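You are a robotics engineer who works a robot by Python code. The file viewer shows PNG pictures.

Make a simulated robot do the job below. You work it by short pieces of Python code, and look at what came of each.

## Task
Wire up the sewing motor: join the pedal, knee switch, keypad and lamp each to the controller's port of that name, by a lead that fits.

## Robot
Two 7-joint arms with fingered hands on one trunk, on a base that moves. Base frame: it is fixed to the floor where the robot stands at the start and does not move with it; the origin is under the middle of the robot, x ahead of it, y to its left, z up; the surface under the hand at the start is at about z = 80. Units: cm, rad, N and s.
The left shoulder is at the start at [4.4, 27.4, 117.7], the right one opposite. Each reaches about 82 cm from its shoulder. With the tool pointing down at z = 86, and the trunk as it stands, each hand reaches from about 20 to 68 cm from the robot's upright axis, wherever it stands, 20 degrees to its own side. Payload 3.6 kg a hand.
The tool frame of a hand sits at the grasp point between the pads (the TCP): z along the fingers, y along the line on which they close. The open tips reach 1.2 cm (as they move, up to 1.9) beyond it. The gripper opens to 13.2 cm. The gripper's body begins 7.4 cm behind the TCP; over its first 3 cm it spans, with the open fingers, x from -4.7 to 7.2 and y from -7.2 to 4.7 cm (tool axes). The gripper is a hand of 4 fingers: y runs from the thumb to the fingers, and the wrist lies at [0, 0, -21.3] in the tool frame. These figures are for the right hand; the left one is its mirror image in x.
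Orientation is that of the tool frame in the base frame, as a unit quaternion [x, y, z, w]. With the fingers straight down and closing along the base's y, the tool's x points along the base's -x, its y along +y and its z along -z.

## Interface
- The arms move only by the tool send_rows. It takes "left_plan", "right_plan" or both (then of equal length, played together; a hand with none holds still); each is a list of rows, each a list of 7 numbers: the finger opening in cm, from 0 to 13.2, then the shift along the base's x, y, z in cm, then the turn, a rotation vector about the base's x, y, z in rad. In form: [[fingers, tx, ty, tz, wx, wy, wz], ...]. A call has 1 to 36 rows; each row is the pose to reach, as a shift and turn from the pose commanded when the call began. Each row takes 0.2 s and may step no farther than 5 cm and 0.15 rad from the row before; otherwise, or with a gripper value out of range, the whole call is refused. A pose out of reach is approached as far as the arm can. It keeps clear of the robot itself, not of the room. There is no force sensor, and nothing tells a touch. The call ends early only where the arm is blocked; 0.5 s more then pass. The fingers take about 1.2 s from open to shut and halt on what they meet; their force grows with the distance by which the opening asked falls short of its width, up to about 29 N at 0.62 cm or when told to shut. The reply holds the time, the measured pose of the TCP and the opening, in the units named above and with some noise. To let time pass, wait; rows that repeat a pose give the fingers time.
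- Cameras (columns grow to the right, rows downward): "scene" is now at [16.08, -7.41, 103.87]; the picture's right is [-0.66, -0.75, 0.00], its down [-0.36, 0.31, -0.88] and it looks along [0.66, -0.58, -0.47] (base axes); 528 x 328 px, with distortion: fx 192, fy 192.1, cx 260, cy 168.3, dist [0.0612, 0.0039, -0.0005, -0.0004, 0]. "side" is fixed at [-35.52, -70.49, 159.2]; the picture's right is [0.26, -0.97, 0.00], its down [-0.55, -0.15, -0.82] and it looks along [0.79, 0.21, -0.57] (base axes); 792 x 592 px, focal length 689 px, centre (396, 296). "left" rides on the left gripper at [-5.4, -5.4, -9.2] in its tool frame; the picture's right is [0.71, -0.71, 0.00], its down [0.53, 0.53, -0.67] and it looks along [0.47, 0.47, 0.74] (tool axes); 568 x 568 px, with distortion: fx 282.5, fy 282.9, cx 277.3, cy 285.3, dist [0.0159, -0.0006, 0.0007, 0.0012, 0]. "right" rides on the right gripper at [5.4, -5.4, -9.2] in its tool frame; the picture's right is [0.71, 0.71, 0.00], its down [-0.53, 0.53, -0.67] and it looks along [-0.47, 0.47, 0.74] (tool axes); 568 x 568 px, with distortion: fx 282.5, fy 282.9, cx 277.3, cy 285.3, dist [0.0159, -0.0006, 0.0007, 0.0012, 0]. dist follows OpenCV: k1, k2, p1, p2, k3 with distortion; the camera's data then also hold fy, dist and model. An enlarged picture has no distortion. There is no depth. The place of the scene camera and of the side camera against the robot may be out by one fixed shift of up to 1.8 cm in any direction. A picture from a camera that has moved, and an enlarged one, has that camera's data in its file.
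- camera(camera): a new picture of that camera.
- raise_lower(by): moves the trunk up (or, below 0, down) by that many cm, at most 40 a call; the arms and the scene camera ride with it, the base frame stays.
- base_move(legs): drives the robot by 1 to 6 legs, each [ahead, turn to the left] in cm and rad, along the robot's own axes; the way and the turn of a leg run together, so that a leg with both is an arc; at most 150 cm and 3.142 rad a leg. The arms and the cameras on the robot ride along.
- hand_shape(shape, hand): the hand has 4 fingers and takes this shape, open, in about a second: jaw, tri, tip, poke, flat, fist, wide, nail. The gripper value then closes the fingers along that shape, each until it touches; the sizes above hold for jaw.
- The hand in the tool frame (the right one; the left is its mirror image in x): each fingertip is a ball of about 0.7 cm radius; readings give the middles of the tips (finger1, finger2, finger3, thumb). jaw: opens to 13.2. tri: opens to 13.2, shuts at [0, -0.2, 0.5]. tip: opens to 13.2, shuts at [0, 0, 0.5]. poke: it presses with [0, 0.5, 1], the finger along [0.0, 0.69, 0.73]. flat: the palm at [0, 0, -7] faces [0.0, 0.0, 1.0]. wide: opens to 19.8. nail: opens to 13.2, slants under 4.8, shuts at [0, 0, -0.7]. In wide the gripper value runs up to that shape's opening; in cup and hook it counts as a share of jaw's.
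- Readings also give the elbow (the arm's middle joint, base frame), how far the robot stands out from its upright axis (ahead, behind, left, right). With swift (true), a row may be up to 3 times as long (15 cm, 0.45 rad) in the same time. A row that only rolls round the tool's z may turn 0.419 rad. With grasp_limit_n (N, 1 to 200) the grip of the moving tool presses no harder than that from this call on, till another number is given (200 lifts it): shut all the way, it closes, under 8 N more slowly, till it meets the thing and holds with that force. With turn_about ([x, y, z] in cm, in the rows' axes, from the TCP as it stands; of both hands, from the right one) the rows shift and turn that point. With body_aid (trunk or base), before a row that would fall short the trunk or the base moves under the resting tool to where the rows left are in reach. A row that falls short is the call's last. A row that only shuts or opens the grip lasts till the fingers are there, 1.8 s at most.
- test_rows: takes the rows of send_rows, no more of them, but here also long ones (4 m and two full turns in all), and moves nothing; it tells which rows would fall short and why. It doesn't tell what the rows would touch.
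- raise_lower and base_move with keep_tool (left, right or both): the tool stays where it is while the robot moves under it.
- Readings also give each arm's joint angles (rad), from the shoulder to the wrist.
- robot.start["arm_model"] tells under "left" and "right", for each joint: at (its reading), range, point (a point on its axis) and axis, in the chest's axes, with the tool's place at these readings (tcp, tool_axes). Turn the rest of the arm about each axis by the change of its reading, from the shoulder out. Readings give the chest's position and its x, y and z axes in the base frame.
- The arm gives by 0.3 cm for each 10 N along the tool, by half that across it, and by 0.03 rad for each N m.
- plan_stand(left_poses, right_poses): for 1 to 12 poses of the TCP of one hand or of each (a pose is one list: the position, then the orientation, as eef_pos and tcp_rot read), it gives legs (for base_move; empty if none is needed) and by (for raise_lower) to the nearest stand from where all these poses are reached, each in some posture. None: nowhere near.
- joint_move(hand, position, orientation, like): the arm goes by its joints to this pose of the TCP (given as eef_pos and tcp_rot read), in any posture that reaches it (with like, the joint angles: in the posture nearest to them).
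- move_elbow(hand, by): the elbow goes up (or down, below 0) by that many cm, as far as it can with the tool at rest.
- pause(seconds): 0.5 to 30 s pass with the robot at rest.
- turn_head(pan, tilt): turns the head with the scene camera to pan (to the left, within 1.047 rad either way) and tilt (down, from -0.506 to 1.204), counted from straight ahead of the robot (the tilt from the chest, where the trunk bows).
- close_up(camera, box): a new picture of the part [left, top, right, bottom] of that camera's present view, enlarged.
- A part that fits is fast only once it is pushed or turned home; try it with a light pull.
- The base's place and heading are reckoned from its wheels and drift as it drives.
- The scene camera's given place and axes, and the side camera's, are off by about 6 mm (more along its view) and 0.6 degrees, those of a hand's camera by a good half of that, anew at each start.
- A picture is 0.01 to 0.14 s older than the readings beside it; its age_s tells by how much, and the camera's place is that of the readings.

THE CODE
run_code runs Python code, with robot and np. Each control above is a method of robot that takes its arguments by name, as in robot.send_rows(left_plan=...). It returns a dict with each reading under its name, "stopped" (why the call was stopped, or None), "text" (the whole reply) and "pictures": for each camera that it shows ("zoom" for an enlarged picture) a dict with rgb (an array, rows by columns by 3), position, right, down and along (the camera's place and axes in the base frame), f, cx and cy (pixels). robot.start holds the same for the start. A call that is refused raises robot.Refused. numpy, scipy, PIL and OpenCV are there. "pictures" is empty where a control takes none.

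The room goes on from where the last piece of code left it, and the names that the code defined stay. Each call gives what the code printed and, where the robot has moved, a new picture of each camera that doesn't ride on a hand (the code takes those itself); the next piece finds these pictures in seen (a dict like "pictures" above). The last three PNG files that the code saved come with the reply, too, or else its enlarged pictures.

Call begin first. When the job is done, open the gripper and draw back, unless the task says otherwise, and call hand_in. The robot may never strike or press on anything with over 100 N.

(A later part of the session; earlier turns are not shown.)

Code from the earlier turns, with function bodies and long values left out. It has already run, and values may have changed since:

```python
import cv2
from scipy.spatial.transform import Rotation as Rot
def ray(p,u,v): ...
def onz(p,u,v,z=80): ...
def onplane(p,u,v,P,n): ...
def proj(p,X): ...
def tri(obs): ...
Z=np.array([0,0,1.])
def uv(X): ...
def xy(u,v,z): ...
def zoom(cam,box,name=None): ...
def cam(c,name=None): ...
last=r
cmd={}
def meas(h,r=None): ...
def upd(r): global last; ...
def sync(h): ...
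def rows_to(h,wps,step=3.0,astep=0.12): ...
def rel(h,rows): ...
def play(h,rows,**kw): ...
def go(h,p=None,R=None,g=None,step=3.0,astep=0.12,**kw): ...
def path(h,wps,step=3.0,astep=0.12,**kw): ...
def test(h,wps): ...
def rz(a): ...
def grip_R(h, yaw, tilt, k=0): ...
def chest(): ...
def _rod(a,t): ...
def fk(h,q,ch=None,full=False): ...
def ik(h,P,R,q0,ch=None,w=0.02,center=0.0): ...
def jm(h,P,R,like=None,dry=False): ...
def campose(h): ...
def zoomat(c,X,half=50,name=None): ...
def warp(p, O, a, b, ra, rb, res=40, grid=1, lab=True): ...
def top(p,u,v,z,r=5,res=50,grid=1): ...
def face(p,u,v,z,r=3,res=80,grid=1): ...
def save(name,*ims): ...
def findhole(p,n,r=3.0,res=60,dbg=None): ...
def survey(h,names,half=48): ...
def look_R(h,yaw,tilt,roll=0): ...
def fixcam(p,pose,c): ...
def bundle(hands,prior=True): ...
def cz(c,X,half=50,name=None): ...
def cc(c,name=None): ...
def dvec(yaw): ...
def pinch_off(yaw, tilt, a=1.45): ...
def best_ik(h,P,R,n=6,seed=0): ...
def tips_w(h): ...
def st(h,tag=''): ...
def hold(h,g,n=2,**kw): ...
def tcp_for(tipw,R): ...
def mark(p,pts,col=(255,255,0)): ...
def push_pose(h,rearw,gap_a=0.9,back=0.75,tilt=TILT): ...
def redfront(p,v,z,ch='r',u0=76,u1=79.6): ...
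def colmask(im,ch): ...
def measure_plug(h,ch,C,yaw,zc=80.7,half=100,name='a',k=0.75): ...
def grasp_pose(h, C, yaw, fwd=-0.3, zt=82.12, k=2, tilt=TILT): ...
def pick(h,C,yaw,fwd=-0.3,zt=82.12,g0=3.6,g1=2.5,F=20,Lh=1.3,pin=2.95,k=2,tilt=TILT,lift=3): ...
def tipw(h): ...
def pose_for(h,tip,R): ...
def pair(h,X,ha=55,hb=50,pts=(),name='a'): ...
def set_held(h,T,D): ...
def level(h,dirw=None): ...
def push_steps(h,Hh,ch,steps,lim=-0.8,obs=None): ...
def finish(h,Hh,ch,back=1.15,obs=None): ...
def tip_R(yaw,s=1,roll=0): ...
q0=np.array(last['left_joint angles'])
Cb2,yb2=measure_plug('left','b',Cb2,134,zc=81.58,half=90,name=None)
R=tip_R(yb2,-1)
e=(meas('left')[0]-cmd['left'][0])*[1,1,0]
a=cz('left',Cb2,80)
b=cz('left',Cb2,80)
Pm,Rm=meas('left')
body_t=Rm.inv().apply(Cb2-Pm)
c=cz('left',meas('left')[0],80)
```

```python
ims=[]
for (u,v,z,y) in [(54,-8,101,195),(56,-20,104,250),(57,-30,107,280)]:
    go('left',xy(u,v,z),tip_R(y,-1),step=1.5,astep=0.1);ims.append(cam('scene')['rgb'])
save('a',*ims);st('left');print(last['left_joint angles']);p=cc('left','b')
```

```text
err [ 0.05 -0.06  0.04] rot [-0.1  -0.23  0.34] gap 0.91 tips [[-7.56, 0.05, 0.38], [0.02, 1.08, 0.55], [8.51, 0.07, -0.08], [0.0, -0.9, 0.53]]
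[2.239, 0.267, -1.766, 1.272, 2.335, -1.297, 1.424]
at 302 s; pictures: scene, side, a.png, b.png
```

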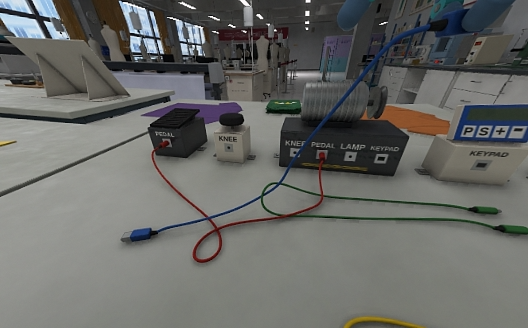

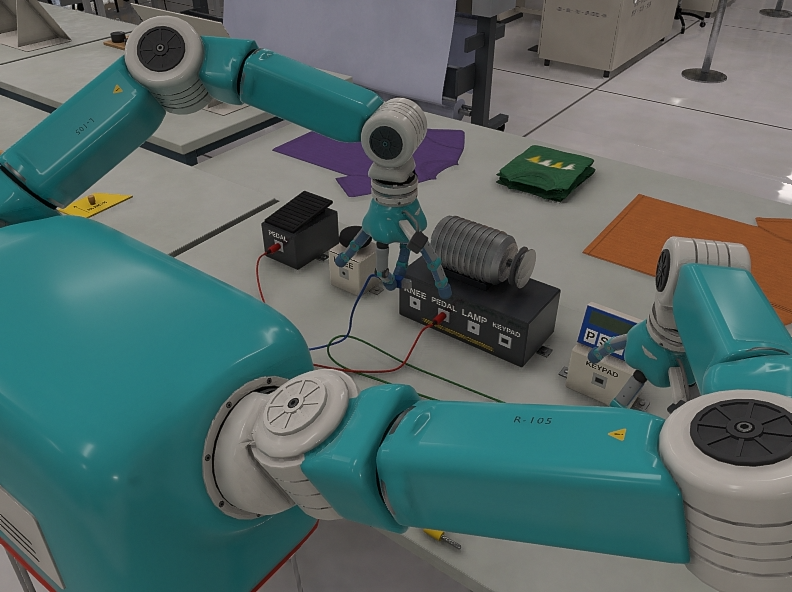

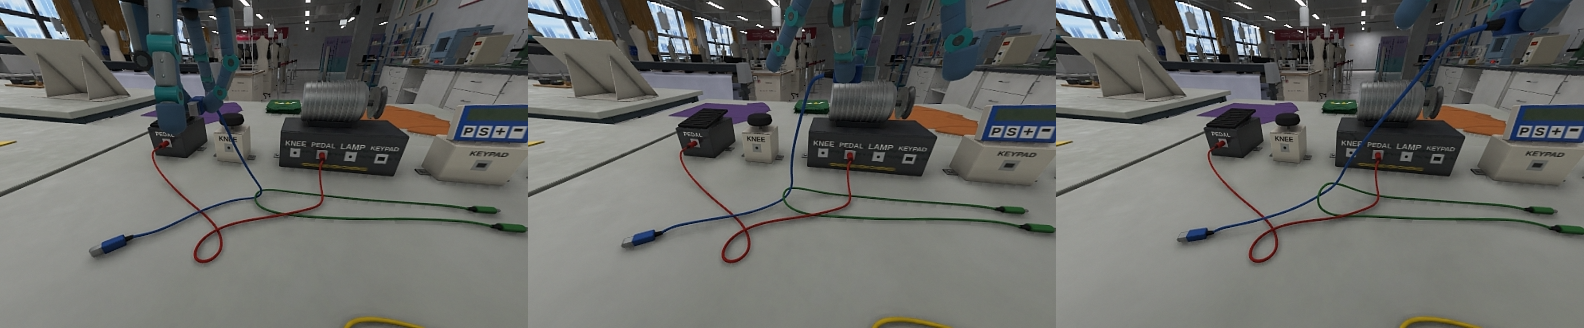

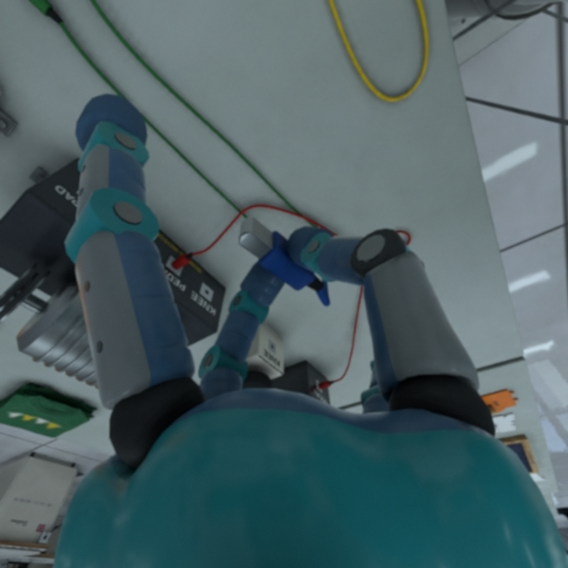

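```python
ims=[]
go('left',xy(57,-33,111),step=1.5);ims.append(cam('scene')['rgb'])
upd(robot.turn_head(pan=0.2,tilt=0.7))
for by in (10,8):
    upd(robot.raise_lower(by=by));sync('left');sync('right');ims.append(cam('scene')['rgb'])
save('a',*ims);print(uv(meas('left')[0]),last['trunk travel left (down, up)']);z=cz('scene',xy(60,-12,84),45,'b')
```

```text
[ 56.9  -32.96 128.79] [-60.8, 6.7]
at 309 s; pictures: scene, side, a.png, b.png
```

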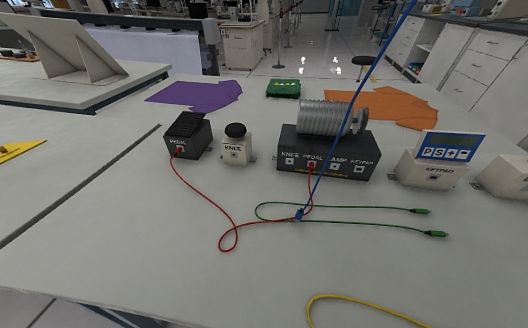

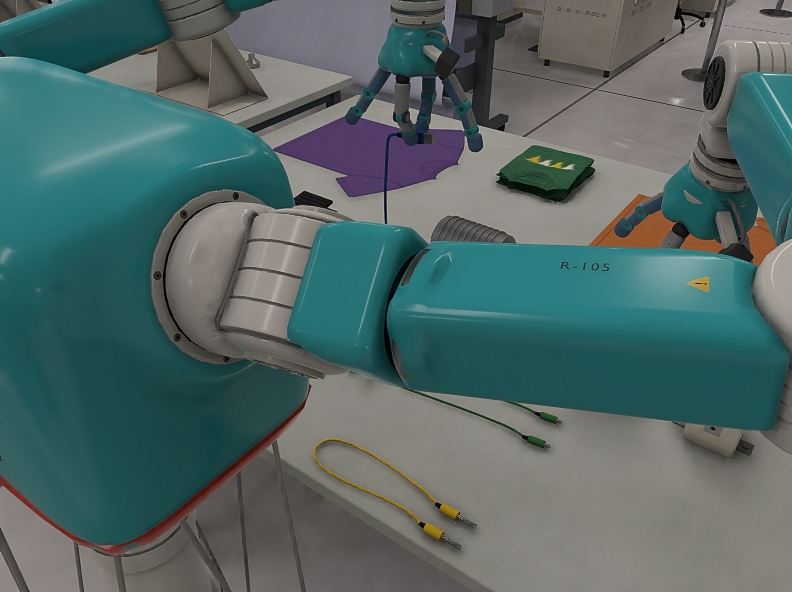

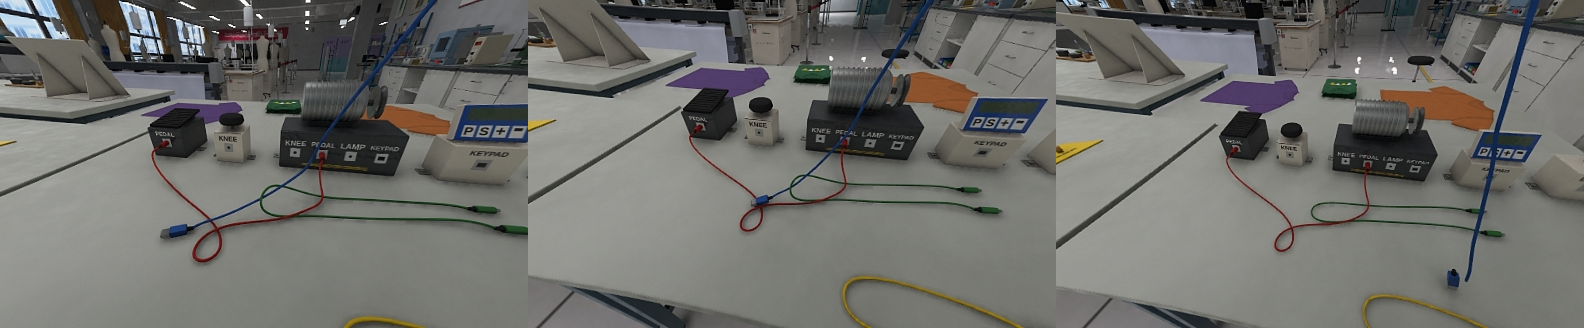

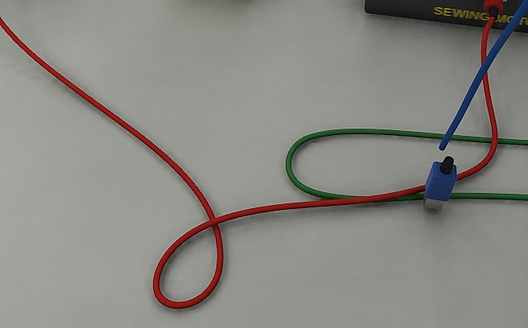

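```python
upd(robot.pause(seconds=4))
s=cam('scene')
z=cz('scene',xy(55,-28,85),60,'b');save('a',s['rgb'])
```

```text
at 316 s; pictures: scene, side, b.png, a.png
```

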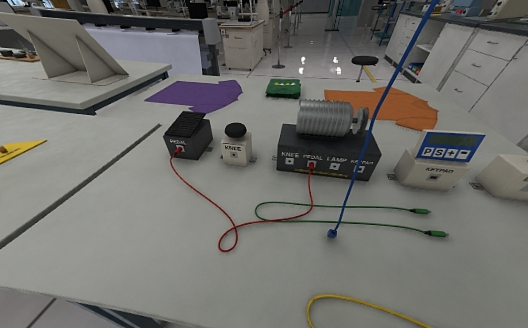

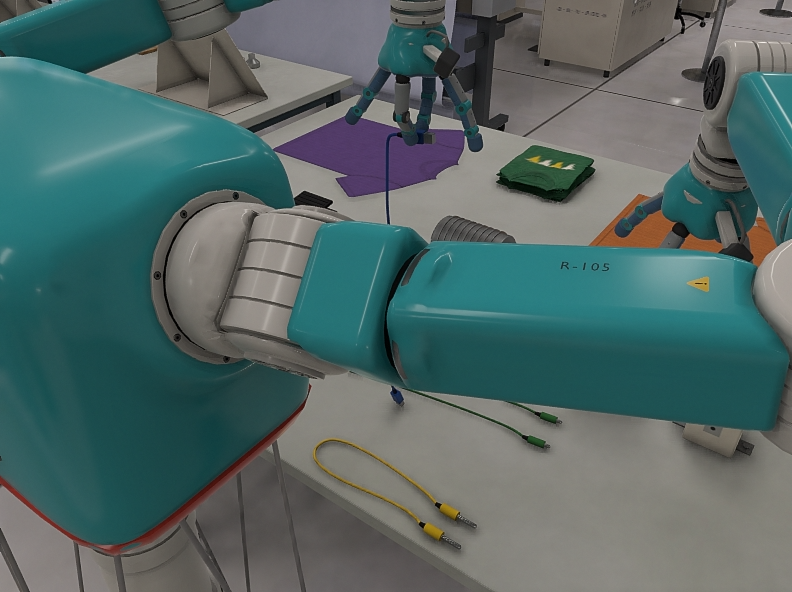

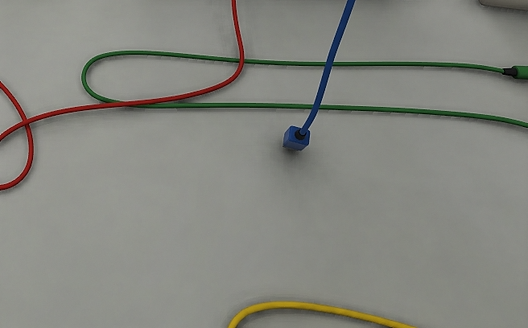

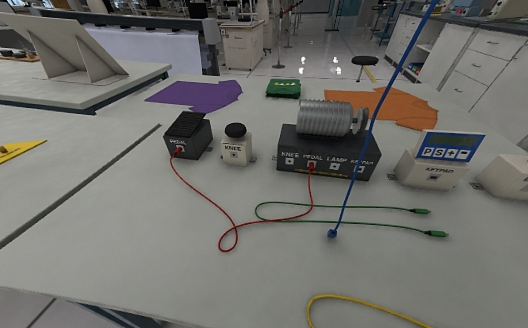

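```python
c0,C0=chest();chlow=(c0-[0,0,18.3],C0)
q=np.array([1.09,1.17,-1.49,2.3,1.17,-1.26,-0.95])
for y in (100,120,140):
    for ro in (52,-52):
        q2,e,m=ik('left',xy(48,7,82),tip_R(y,-1,ro),q,ch=chlow,center=0.1,w=0.05);print('roll',y,ro,q2,round(e,2),round(m,2),'wrist',uv(fk('left',q2,chlow,full=True)[2][5]))
P,R=grasp_pose('left',xy(77.8,-37.4,84.5),0);P[2]=85.7
print('KEYPAD left',ik('left',P,R,np.array([1.5,0.19,-1.7,1.25,0.57,-1.15,-2.11]),ch=chlow,center=0.1,w=0.05))
go('left',xy(55,-33,131),step=1.0)
go('left',xy(52,-35,131),tip_R(180,-1),step=0.5,astep=0.06);upd(robot.pause(seconds=5))
z=cz('scene',xy(56,-34,84),28,'b');print(last['left_joint angles'])
```

```text
roll 100 52 [ 1.04  0.93 -1.42  1.42  2.08 -1.75 -2.33] 0.0 0.26 wrist [64.52  9.91 95.11]
roll 100 -52 [ 1.44  0.7  -2.54  2.51 -0.02 -1.81 -0.37] 0.01 0.0 wrist [31.48  4.08 95.09]
roll 120 52 [ 0.87  1.04 -1.22  1.48  2.13 -1.64 -2.12] 0.0 0.37 wrist [62.52 15.39 95.11]
roll 120 -52 [ 1.19  0.79 -2.09  2.45  0.25 -2.01 -0.47] 0.0 0.0 wrist [33.47 -1.39 95.1 ]
roll 140 52 [ 0.65  1.14 -1.    1.59  2.16 -1.48 -1.92] 0.0 0.53 wrist [58.78 19.85 95.11]
roll 140 -52 [ 1.51  0.51 -2.23  2.31  0.88 -1.82  0.08] 0.0 0.19 wrist [37.21 -5.85 95.1 ]
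KEYPAD left (array([ 1.46, -0.4 , -1.57,  0.28,  0.68, -0.86, -2.48]), np.float64(1.3057772879791045), np.float64(5.204392472535346e-12))
short 2.02 1.001 time: 320.4
left_eef_pos: [38.21, -50.77, 131.29]
left_tcp_rot: [0.949, 0.314, 0.001, -0.002]
left_finger_gap: 0.92
left_shape: tip
left_fingertips: [[-7.56, 0.05, 0.38], [0.02, 1.08, 0.55], [8.51, 0.07, -0.08], [-0.04, -0.86, 0.36]]
left_joint angles: [1.957, 0.098, -1.07, 1.086, 1.784, -1.808, 0.88]
left_elbow: [42.12, -23.14, 145.44]
left hand out of reach, approached as far as the arm can: row
Traceback (most recent call last):
  File "code52", line 9, in <module>
    go('left',xy(52,-35,131),tip_R(180,-1),step=0.5,astep=0.06);upd(robot.pause(seconds=5))
    ~~^^^^^^^^^^^^^^^^^^^^^^^^^^^^^^^^^^^^^^^^^^^^^^^^^^^^^^^^^
  File "code8", line 43, in go
    return play(h,rows_to(h,[(p,R,g)],step,astep),**kw)
  File "code8", line 40, in play
    print('short',round(e,2),round(ea,3),r['text'][:400]);sync(h);raise RuntimeError('move fell short')
                                                                  ^^^^^^^^^^^^^^^^^^^^^^^^^^^^^^^^^^^^^
RuntimeError: move fell short
at 321 s; pictures: scene, side
```

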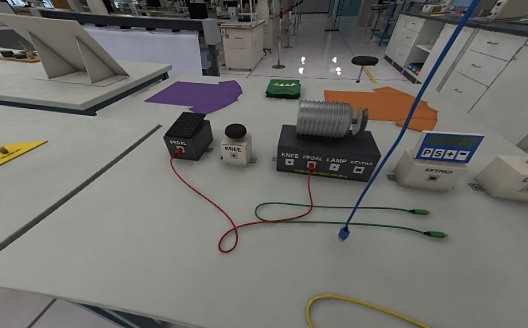

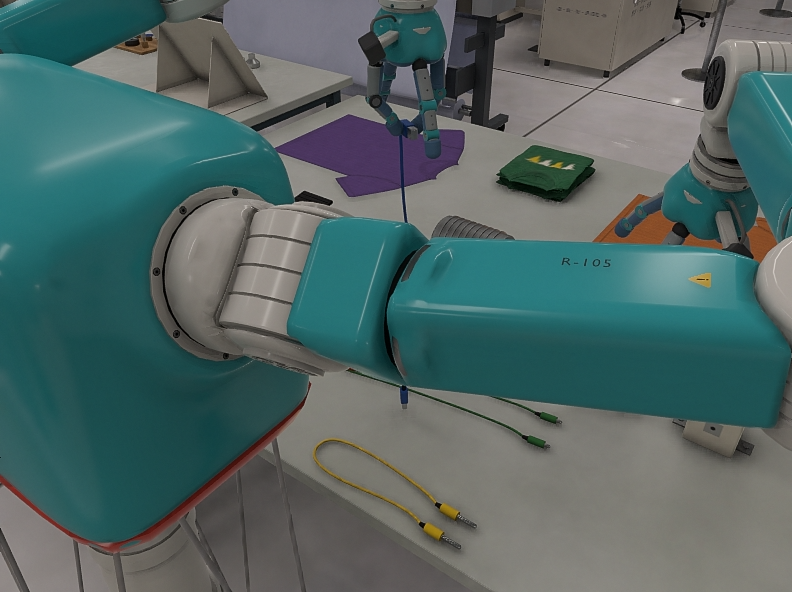

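```python
print(last['text'][400:1500]);print(uv(meas('left')[0]))
upd(robot.pause(seconds=5))
z=cz('scene',xy(55,-32,85),28);z2=zoom('side',[345,350,465,440]);save('b',z['rgb'],z2['rgb'])
print(test('left',[(xy(55,-30,131),tip_R(200,-1)),(xy(53,-30,131),tip_R(180,-1))]))
```

```text
14 (row 14: the arm would meet the robot's body; short by 0.1 cm and 0.07 rad)
right_eef_pos: [30.91, -82.18, 121.92]
right_tcp_rot: [0.305, 0.943, 0.061, 0.116]
right_finger_gap: 13.18
right_shape: jaw
right_fingertips: [[7.26, -0.01, 0.49], [-0.04, 7.35, 0.6], [-7.26, 0.06, 0.64], [0.09, -7.32, 0.51]]
right_joint angles: [0.761, 1.66, -0.555, 1.913, 1.773, -1.419, -0.799]
right_elbow: [-3.08, -84.39, 139.05]
left joints allow a turn about the tool's z of: [0.175, 0.0]
trunk travel left (down, up): [-60.8, 6.7]
robot x, y, heading: [7.53, -26.42, -0.365]
stands out: [50.0, 25.9, 35.4, 65.0]
chest position: [7.4, -26.36, 133.29]
chest axes: [[0.9343, -0.3566, -0.0019], [0.3566, 0.9343, 0.0001], [0.0017, -0.0008, 1.0]]
head pan, tilt: [0.201, 0.7]
[ 53.71 -33.96 131.29]
every row is in reach
left fingertips at the last pose, as now bent (base frame): [[31.9, -44.1, 130.6], [38.6, -47.8, 130.5], [46.9, -49.8, 131.0], [39.3, -45.9, 130.6]]
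at 330 s; pictures: scene, side, b.png
```

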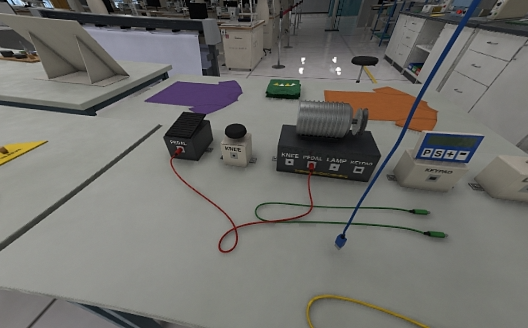

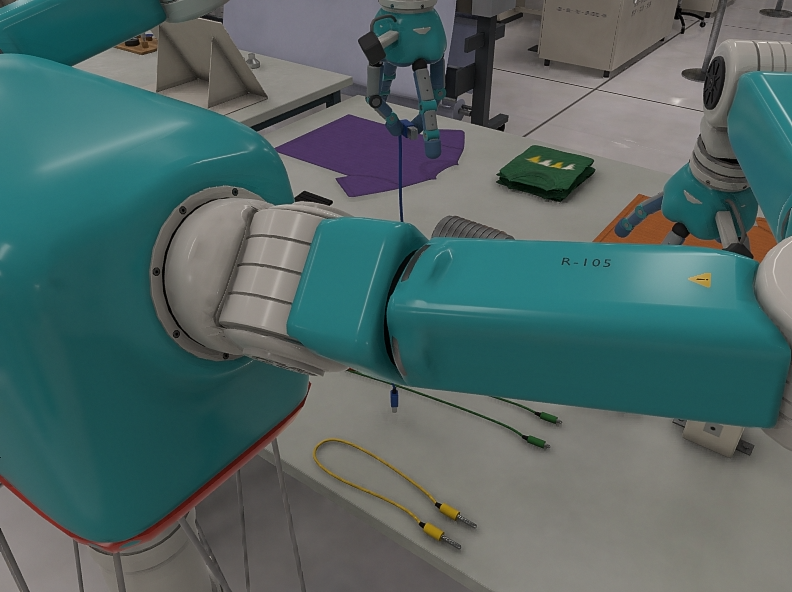

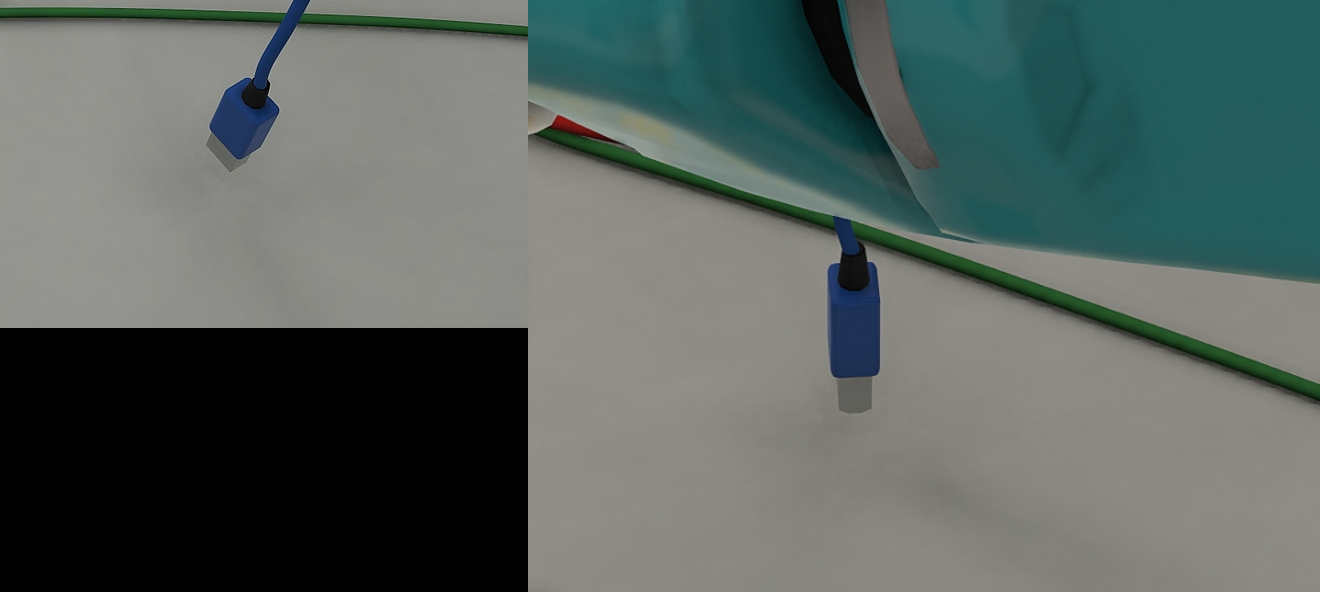

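```python
for u,v in [(53,-30),(52,-30),(51,-30),(52,-33)]:
    print(u,v,test('left',[(xy(55,-30,131),tip_R(215,-1)),(xy(u,v,131),tip_R(198,-1)),(xy(u-0.5,v+5,127),tip_R(198,-1)),(xy(u-1,v+14,118),tip_R(190,-1))])[:150])
```

```text
53 -30 every row is in reach
left fingertips at the last pose, as now bent (base frame): [[35.5, -31.9, 117.6], [42.8, -34.4, 117.5], [51.4, -34.9, 118.0], [
52 -30 every row is in reach
left fingertips at the last pose, as now bent (base frame): [[34.6, -31.6, 117.6], [41.9, -34.1, 117.5], [50.4, -34.6, 118.0], [
51 -30 every row is in reach
left fingertips at the last pose, as now bent (base frame): [[33.7, -31.2, 117.6], [40.9, -33.7, 117.5], [49.5, -34.2, 118.0], [
52 -33 every row is in reach
left fingertips at the last pose, as now bent (base frame): [[33.5, -34.4, 117.6], [40.8, -36.9, 117.5], [49.4, -37.4, 118.0], [
at 332 s; pictures: scene, side
```

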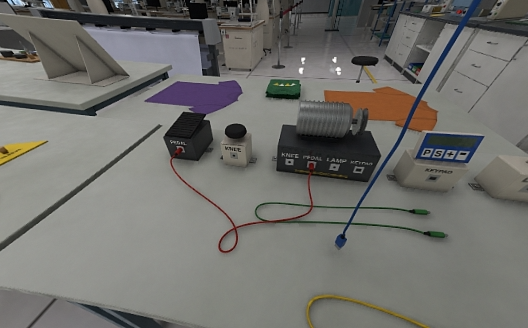

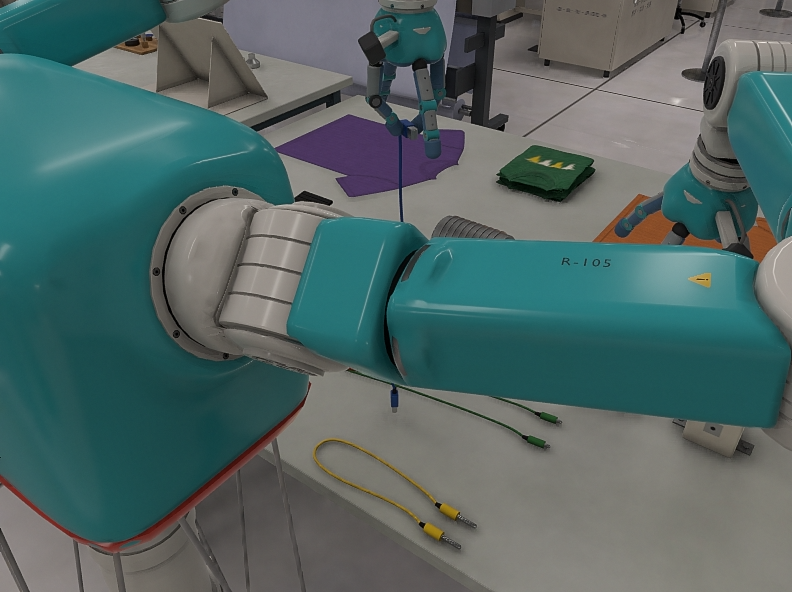

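```python
go('left',xy(55,-30,131),tip_R(215,-1),step=0.5,astep=0.08)
go('left',xy(52,-33,131),tip_R(198,-1),step=0.4,astep=0.08);upd(robot.pause(seconds=6))
z1=zoom('side',[345,360,465,450])
go('left',xy(52,-32.5,128.2),step=0.4);upd(robot.pause(seconds=2))
z2=zoom('side',[345,360,465,450])
save('b',z1['rgb'],z2['rgb'])
```

```text
at 347 s; pictures: scene, side, b.png
```

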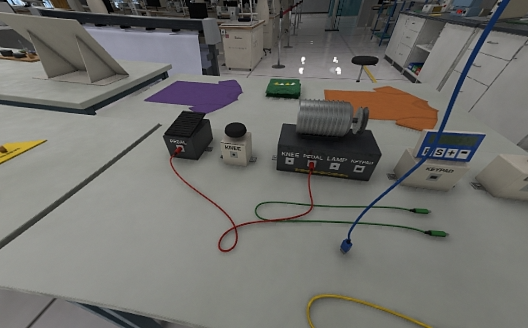

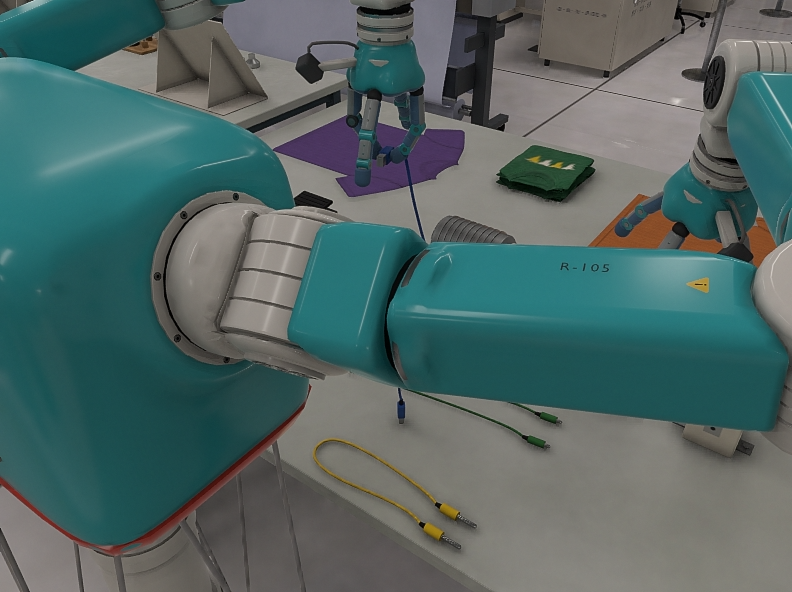

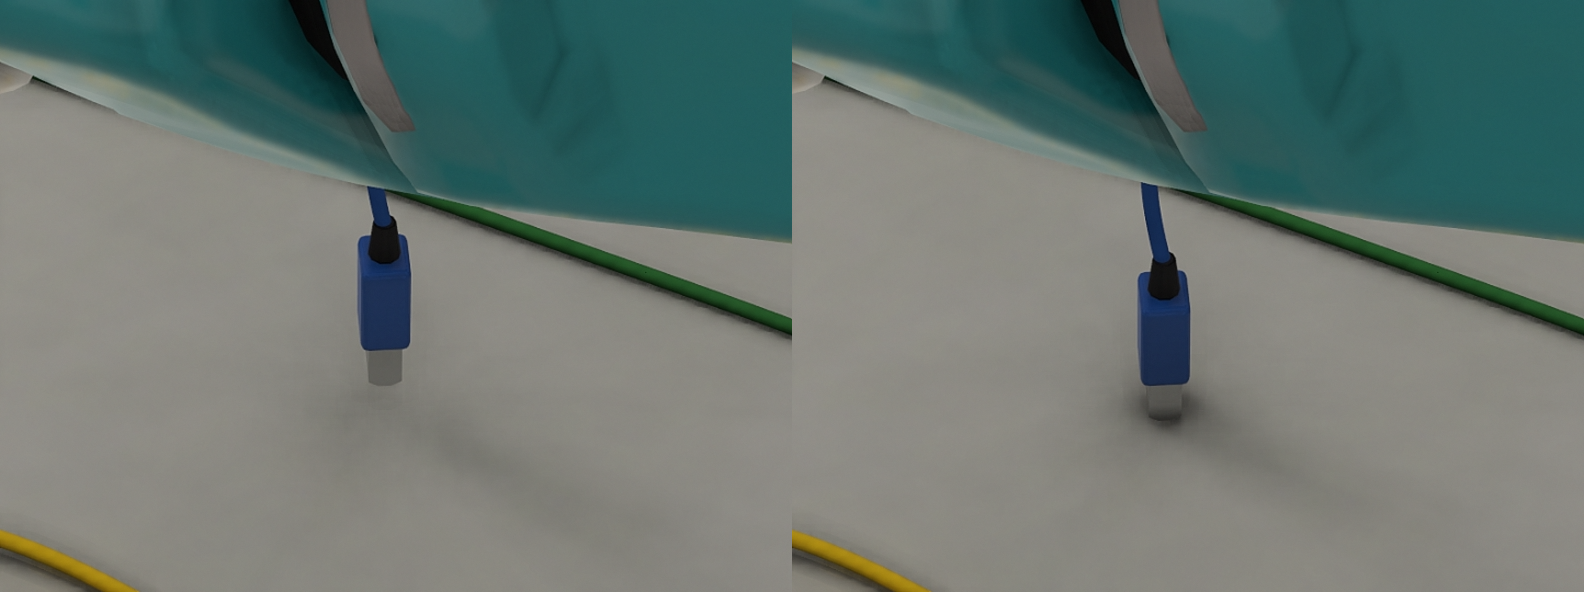

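```python
ims=[]
for (u,v,z,y) in [(52,-22,128.2,185),(50,-14,125.5,170),(49,-10,121,160)]:
    go('left',xy(u,v,z),tip_R(y,-1),step=0.8,astep=0.08);ims.append(zoom('side',[330,350,450,440])['rgb'][::2,::2])
save('b',*ims)
```

```text
at 355 s; pictures: scene, side, b.png
```

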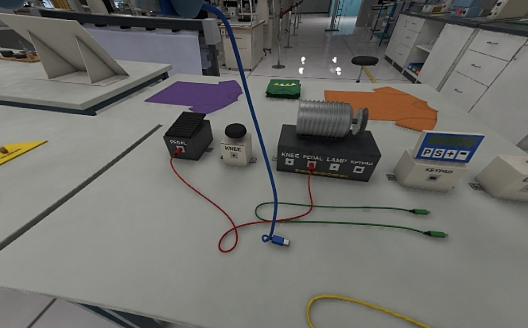

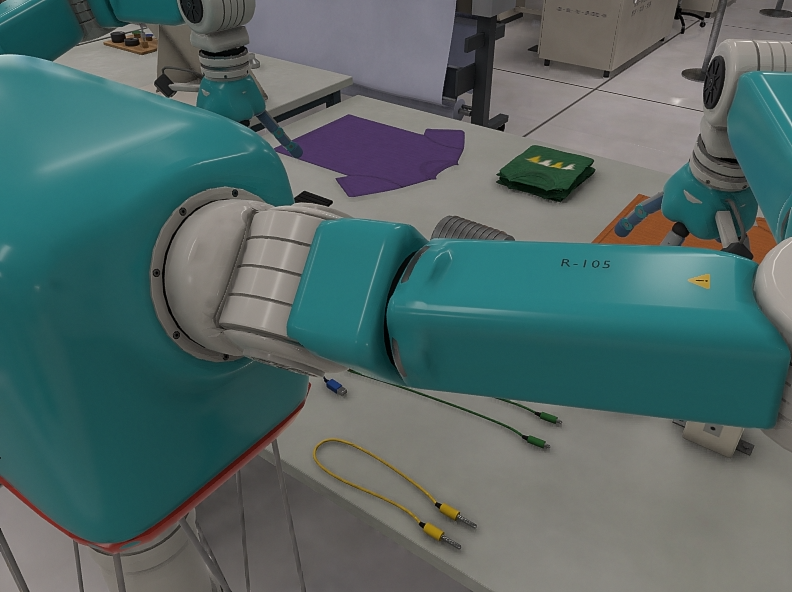

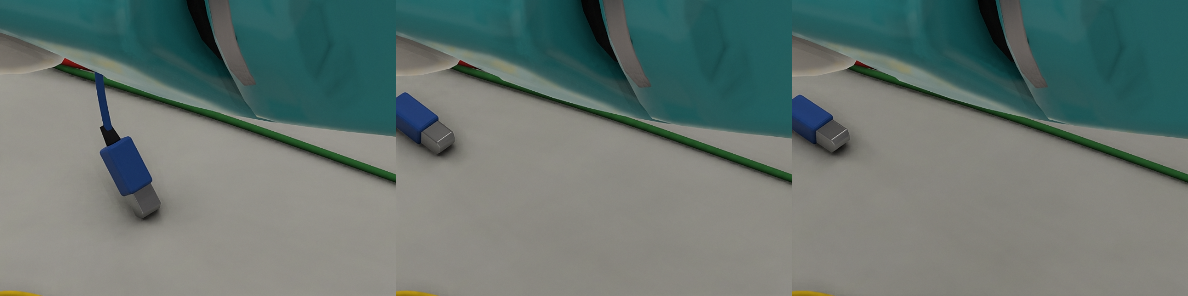

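```python
z=cz('scene',xy(53,-18,81),28);save('b',cv2.resize(z['rgb'],None,fx=2,fy=2,interpolation=cv2.INTER_CUBIC))
```

```text
at 358 s; pictures: b.png
```

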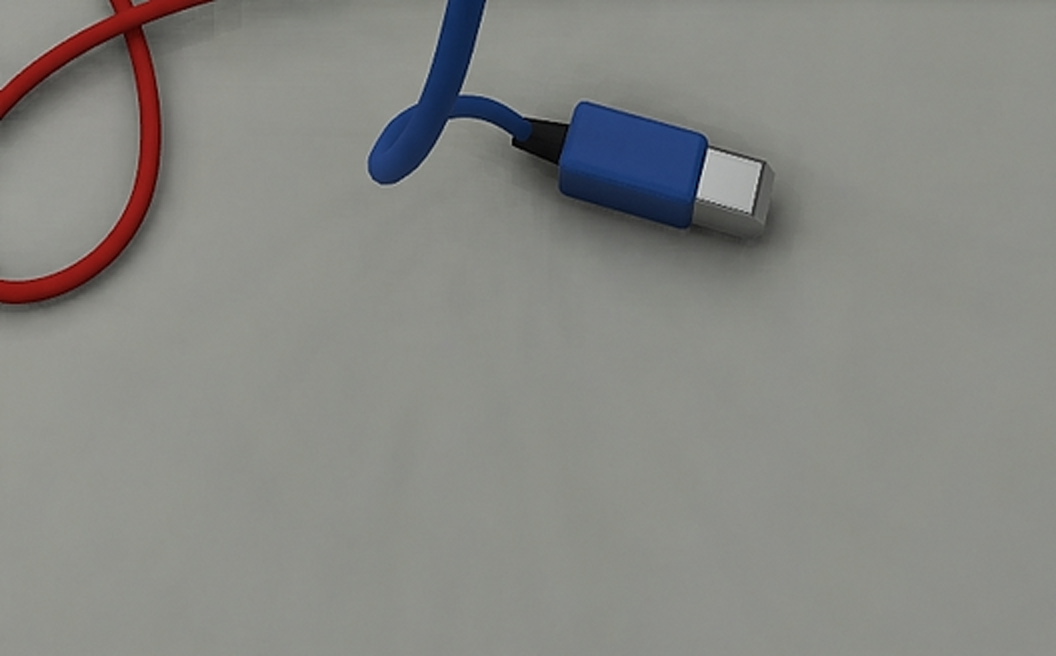

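```python
go('left',xy(48,-3,117),tip_R(150,-1),step=1.0)
upd(robot.raise_lower(by=-9));sync('left');sync('right')
P=uv(cmd['left'][0]);go('left',xy(47,5,P[2]-1),tip_R(140,-1),step=1.0)
upd(robot.raise_lower(by=-9.3));sync('left');sync('right')
P=uv(cmd['left'][0]);print(P,uv(meas('right')[0]))
go('left',xy(47,13,P[2]-3),tip_R(125,-1),step=1.0)
upd(robot.turn_head(pan=0.6,tilt=0.6));print(last['left_joint angles'],last['trunk travel left (down, up)'])
p=cc('left','a')
```

```text
[46.96  5.09 97.67] [ 57.94 -65.98 103.83]
[0.761, 1.574, -0.709, 2.384, 1.609, -1.506, -1.508] [-42.5, 25.0]
at 370 s; pictures: scene, side, a.png
```

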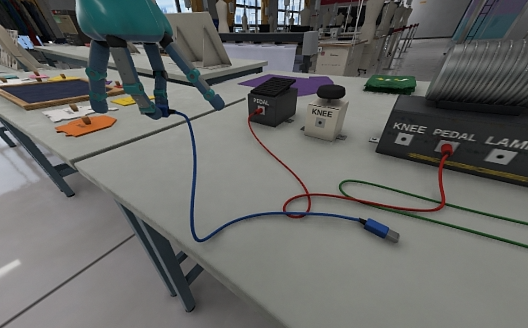

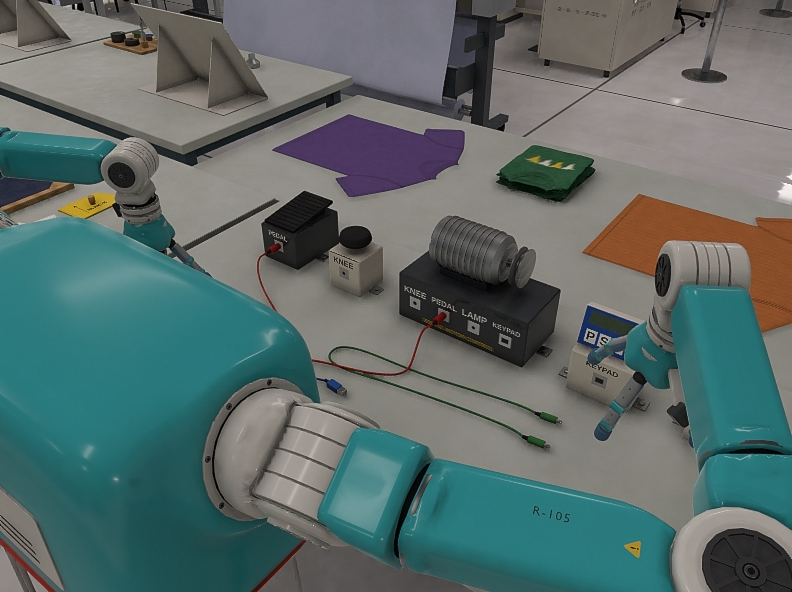

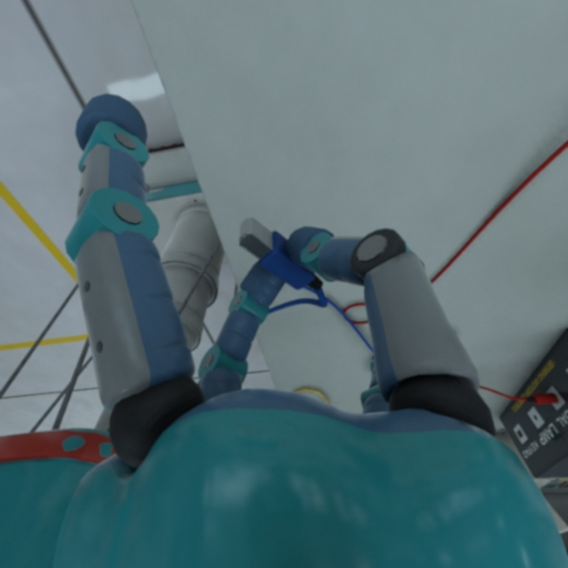

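```python
q=np.array(last['left_joint angles'])
for (u,v,y) in [(51,18,130),(51,18,145),(52,19,120)]:
    R=tip_R(y,-1,-55);P=xy(u,v,81.9)-R.apply([0,0,0.5])
    q2,e,m=ik('left',P,R,q,center=0.1,w=0.05);print(y,q2,round(e,2),round(m,2),'wrist',uv(fk('left',q2,full=True)[2][5]),'elbow',uv(fk('left',q2,full=True)[2][3]))
    print(test('left',[(P+[0,0,6],tip_R(y,-1,0)),(P+[0,0,3],R),(P,R)])[:260])
```

```text
130 [ 0.26  1.11 -1.01  2.4  -0.19 -1.8  -1.26] 0.0 0.11 wrist [37.32  6.53 94.39] elbow [26.46 32.78 99.91]
every row is in reach
left fingertips at the last pose, as now bent (base frame): [[51.5, 5.9, 81.9], [53.5, -1.5, 81.0], [56.5, -9.4, 82.2], [54.6, -1.1, 82.6]]
145 [ 0.93  1.09 -1.67  2.32  0.3  -2.01 -0.6 ] 0.0 0.0 wrist [40.76  3.38 94.39] elbow [ 39.45  29.42 106.95]
every row is in reach
left fingertips at the last pose, as now bent (base frame): [[49.8, 5.0, 81.9], [53.6, -1.6, 81.0], [58.6, -8.5, 82.2], [54.5, -1.0, 82.6]]
120 [ 0.19  1.25 -0.98  2.41 -0.21 -1.55 -1.3 ] 0.0 0.11 wrist [36.54 10.08 94.39] elbow [ 24.47  34.84 103.27]
every row is in reach
left fingertips at the last pose, as now bent (base frame): [[54.1, 6.8, 81.9], [54.8, -0.8, 81.0], [56.4, -9.1, 82.2], [55.9, -0.6, 82.6]]
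at 370 s; pictures: scene, side
```

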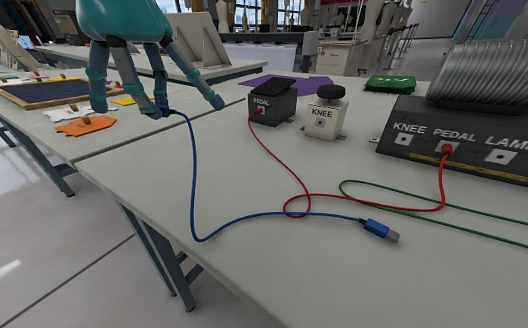

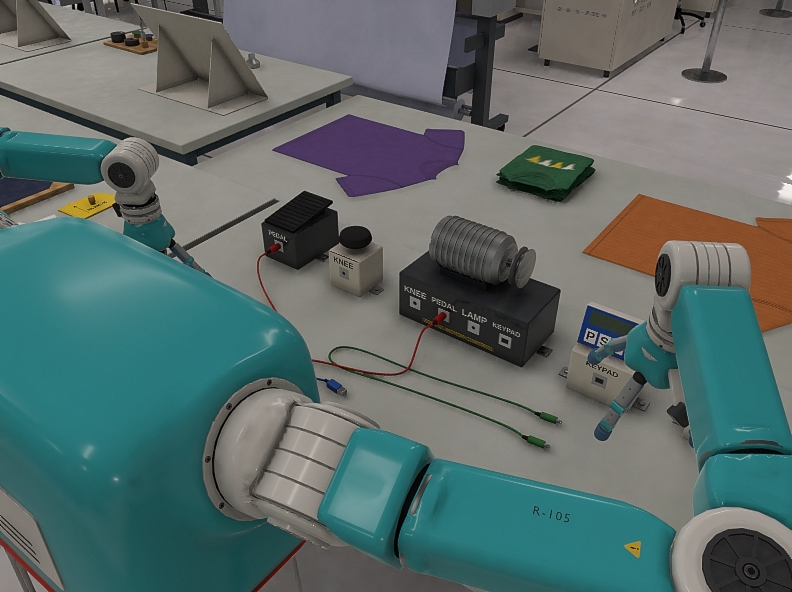

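```python
y=122;R=tip_R(y,-1,-52);P=xy(51.5,18,82.0)-R.apply([0,0,0.5])
go('left',P+[0,0,7],tip_R(y,-1,0),step=1.0)
go('left',P+[0,0,3],R,step=1.0,astep=0.1)
for dz in (1.0,0.4,0):
    go('left',P+[0,0,dz],step=0.6);st('left',dz)
print(tips_w('left'))
a=cz('left',xy(51.5,18,82),80);b=cz('scene',xy(51.5,18,82),28);save('a',a['rgb'],b['rgb'])
```

```text
1.0 err [ 0.05 -0.07 -0.05] rot [-0.23 -0.21 -0.2 ] gap 0.92 tips [[-7.56, 0.05, 0.38], [-0.03, 1.0, 0.52], [8.51, 0.07, -0.08], [0.01, -0.84, 0.51]]
0.4 err [-0.07 -0.12 -0.02] rot [-0.13 -0.16 -0.06] gap 0.92 tips [[-7.56, 0.05, 0.38], [-0.03, 1.0, 0.52], [8.51, 0.07, -0.08], [0.01, -0.84, 0.51]]
0 err [-0.02 -0.12  0.04] rot [-0.23 -0.21 -0.2 ] gap 0.92 tips [[-7.56, 0.05, 0.38], [-0.03, 1.0, 0.52], [8.51, 0.07, -0.08], [0.01, -0.84, 0.51]]
[[47.39 24.23 82.04]
 [50.96 17.58 81.24]
 [55.54 10.38 82.38]
 [51.93 18.14 82.7 ]]
at 377 s; pictures: scene, side, a.png
```

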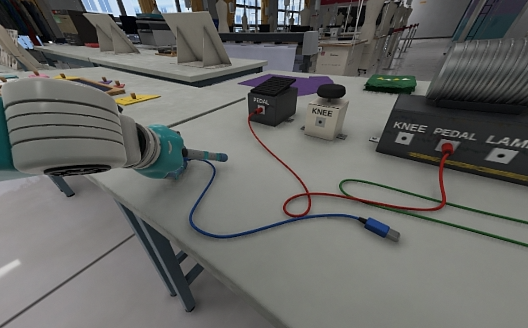

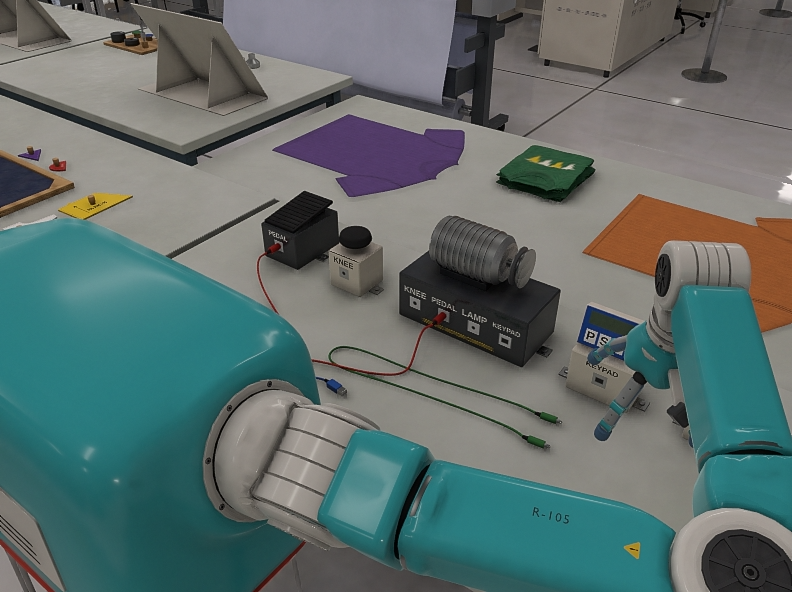

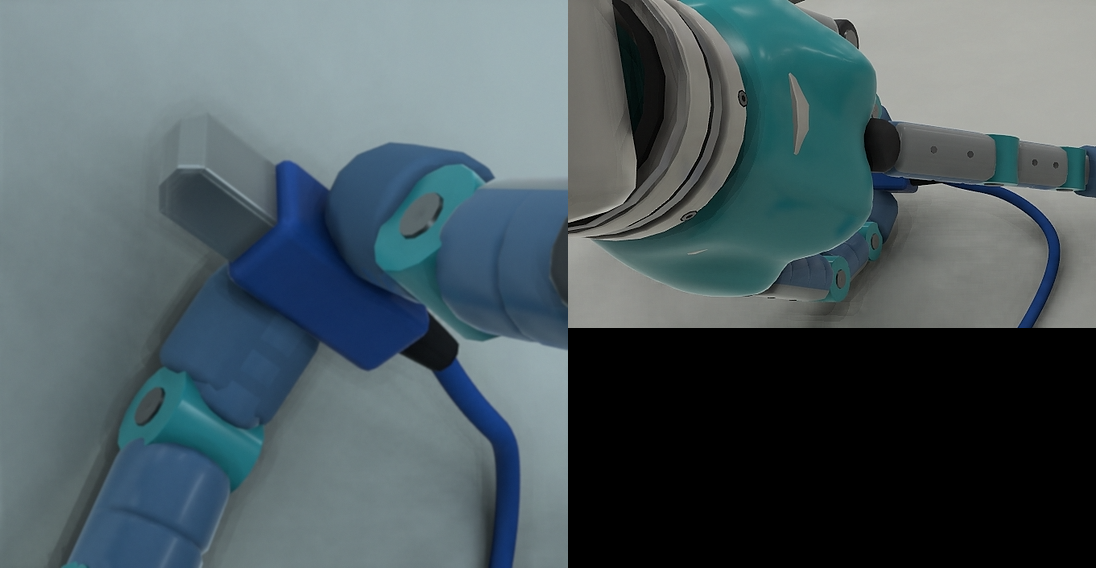

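```python
hold('left',1.7,4);upd(robot.pause(seconds=1.0));st('left')
a=cz('left',xy(51.5,18,81.5),90)
back=dvec(y+90)
go('left',cmd['left'][0]+1.5*back+0.3*Z,g=2.2,step=0.3)
b=cz('left',xy(51.5,18,81),90)
go('left',cmd['left'][0]+1.0*back+5*Z,step=1.0)
c=cz('left',xy(51.5,18,81),70)
save('a',a['rgb'],b['rgb'],c['rgb'])
```

```text
err [ 0.07 -0.2   0.21] rot [-0.19 -0.31 -0.08] gap 1.68 tips [[-7.56, 0.05, 0.38], [0.03, 1.41, 0.47], [8.51, 0.07, -0.08], [-0.03, -1.38, 0.37]]
short 3.26 0.004 time: 382.9
left_eef_pos: [52.26, -1.88, 84.4]
left_tcp_rot: [0.695, -0.569, 0.279, -0.34]
left_finger_gap: 2.29
left_shape: tip
left_fingertips: [[-9.58, -0.05, -0.95], [0.07, 1.96, 0.49], [9.62, 0.01, -1.02], [-0.01, -1.72, 0.56]]
left_joint angles: [-0.262, 0.639, -0.319, 2.51, -0.316, -1.541, -2.059]
left_elbow: [20.18, 17.87, 89.74]
left hand out of reach, approached as far as the arm can: ro
Traceback (most recent call last):
  File "code61", line 6, in <module>
    go('left',cmd['left'][0]+1.0*back+5*Z,step=1.0)
    ~~^^^^^^^^^^^^^^^^^^^^^^^^^^^^^^^^^^^^^^^^^^^^^
  File "code8", line 43, in go
    return play(h,rows_to(h,[(p,R,g)],step,astep),**kw)
  File "code8", line 40, in play
    print('short',round(e,2),round(ea,3),r['text'][:400]);sync(h);raise RuntimeError('move fell short')
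                                                                  ^^^^^^^^^^^^^^^^^^^^^^^^^^^^^^^^^^^^^
RuntimeError: move fell short
at 383 s; pictures: scene, side, 612_zoom.png, 614_zoom.png
```

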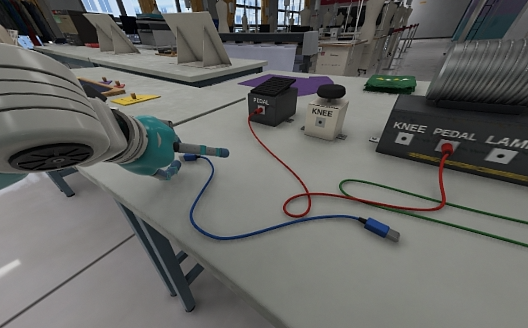

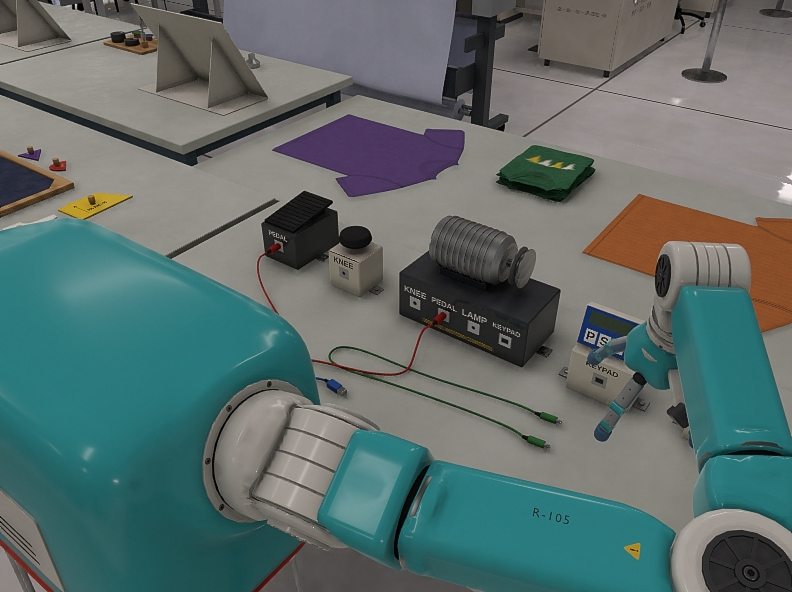

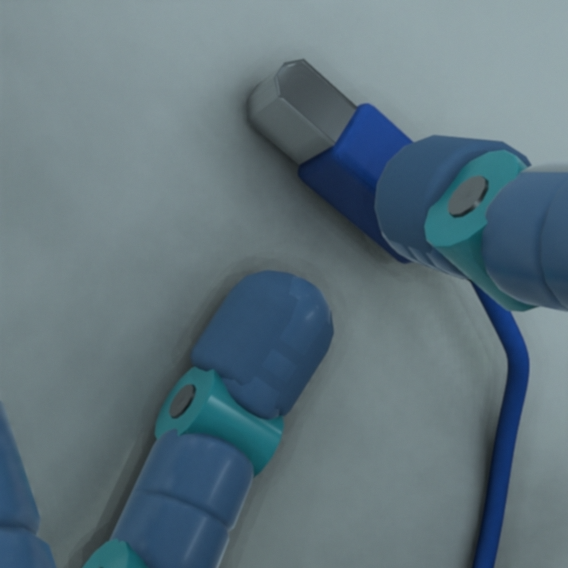

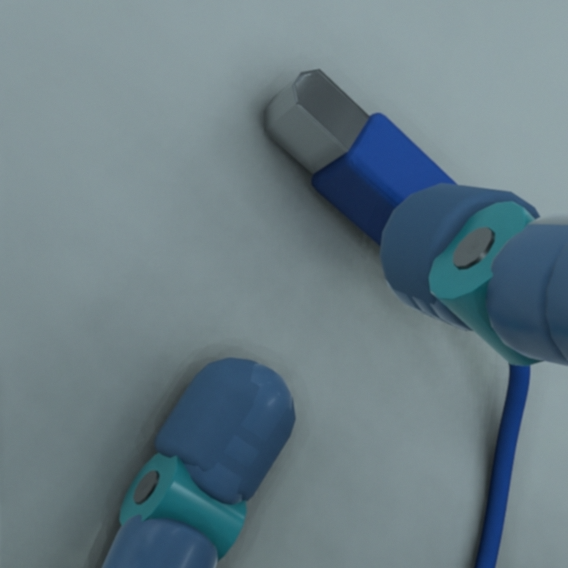

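```python
cmd['left'][2]=2.2
go('left',xy(53,18,90),tip_R(122,-1,-40),step=1.2,astep=0.08)
go('left',xy(54,17,90),tip_R(120,-1,0),8,step=1.2,astep=0.1)
print(last['left_joint angles'],uv(np.array(last['left_elbow'])))
upd(robot.move_elbow(hand='left',by=12));print(last['left_joint angles'],uv(np.array(last['left_elbow'])))
C2,y2=measure_plug('left','b',xy(53.2,19,81.5),120,zc=81.5,half=70,name='a')
b=cz('scene',xy(53.2,19,81),28,'b')
```

```text
short 6.42 0.203 time: 383.5
left_eef_pos: [52.42, -1.82, 84.63]
left_tcp_rot: [0.695, -0.572, 0.277, -0.336]
left_finger_gap: 2.3
left_shape: tip
left_fingertips: [[-9.58, -0.05, -0.95], [-0.02, 1.86, 0.52], [9.62, 0.01, -1.02], [-0.01, -1.72, 0.56]]
left_joint angles: [-0.309, 0.407, -0.188, 2.512, -0.335, -1.478, -2.314]
left_elbow: [16.46, 13.13, 86.84]
left hand out of reach, approached as far as the arm can:
Traceback (most recent call last):
  File "code62", line 2, in <module>
    go('left',xy(53,18,90),tip_R(122,-1,-40),step=1.2,astep=0.08)
    ~~^^^^^^^^^^^^^^^^^^^^^^^^^^^^^^^^^^^^^^^^^^^^^^^^^^^^^^^^^^^
  File "code8", line 43, in go
    return play(h,rows_to(h,[(p,R,g)],step,astep),**kw)
  File "code8", line 40, in play
    print('short',round(e,2),round(ea,3),r['text'][:400]);sync(h);raise RuntimeError('move fell short')
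                                                                  ^^^^^^^^^^^^^^^^^^^^^^^^^^^^^^^^^^^^^
RuntimeError: move fell short
at 383 s; pictures: scene, side
```

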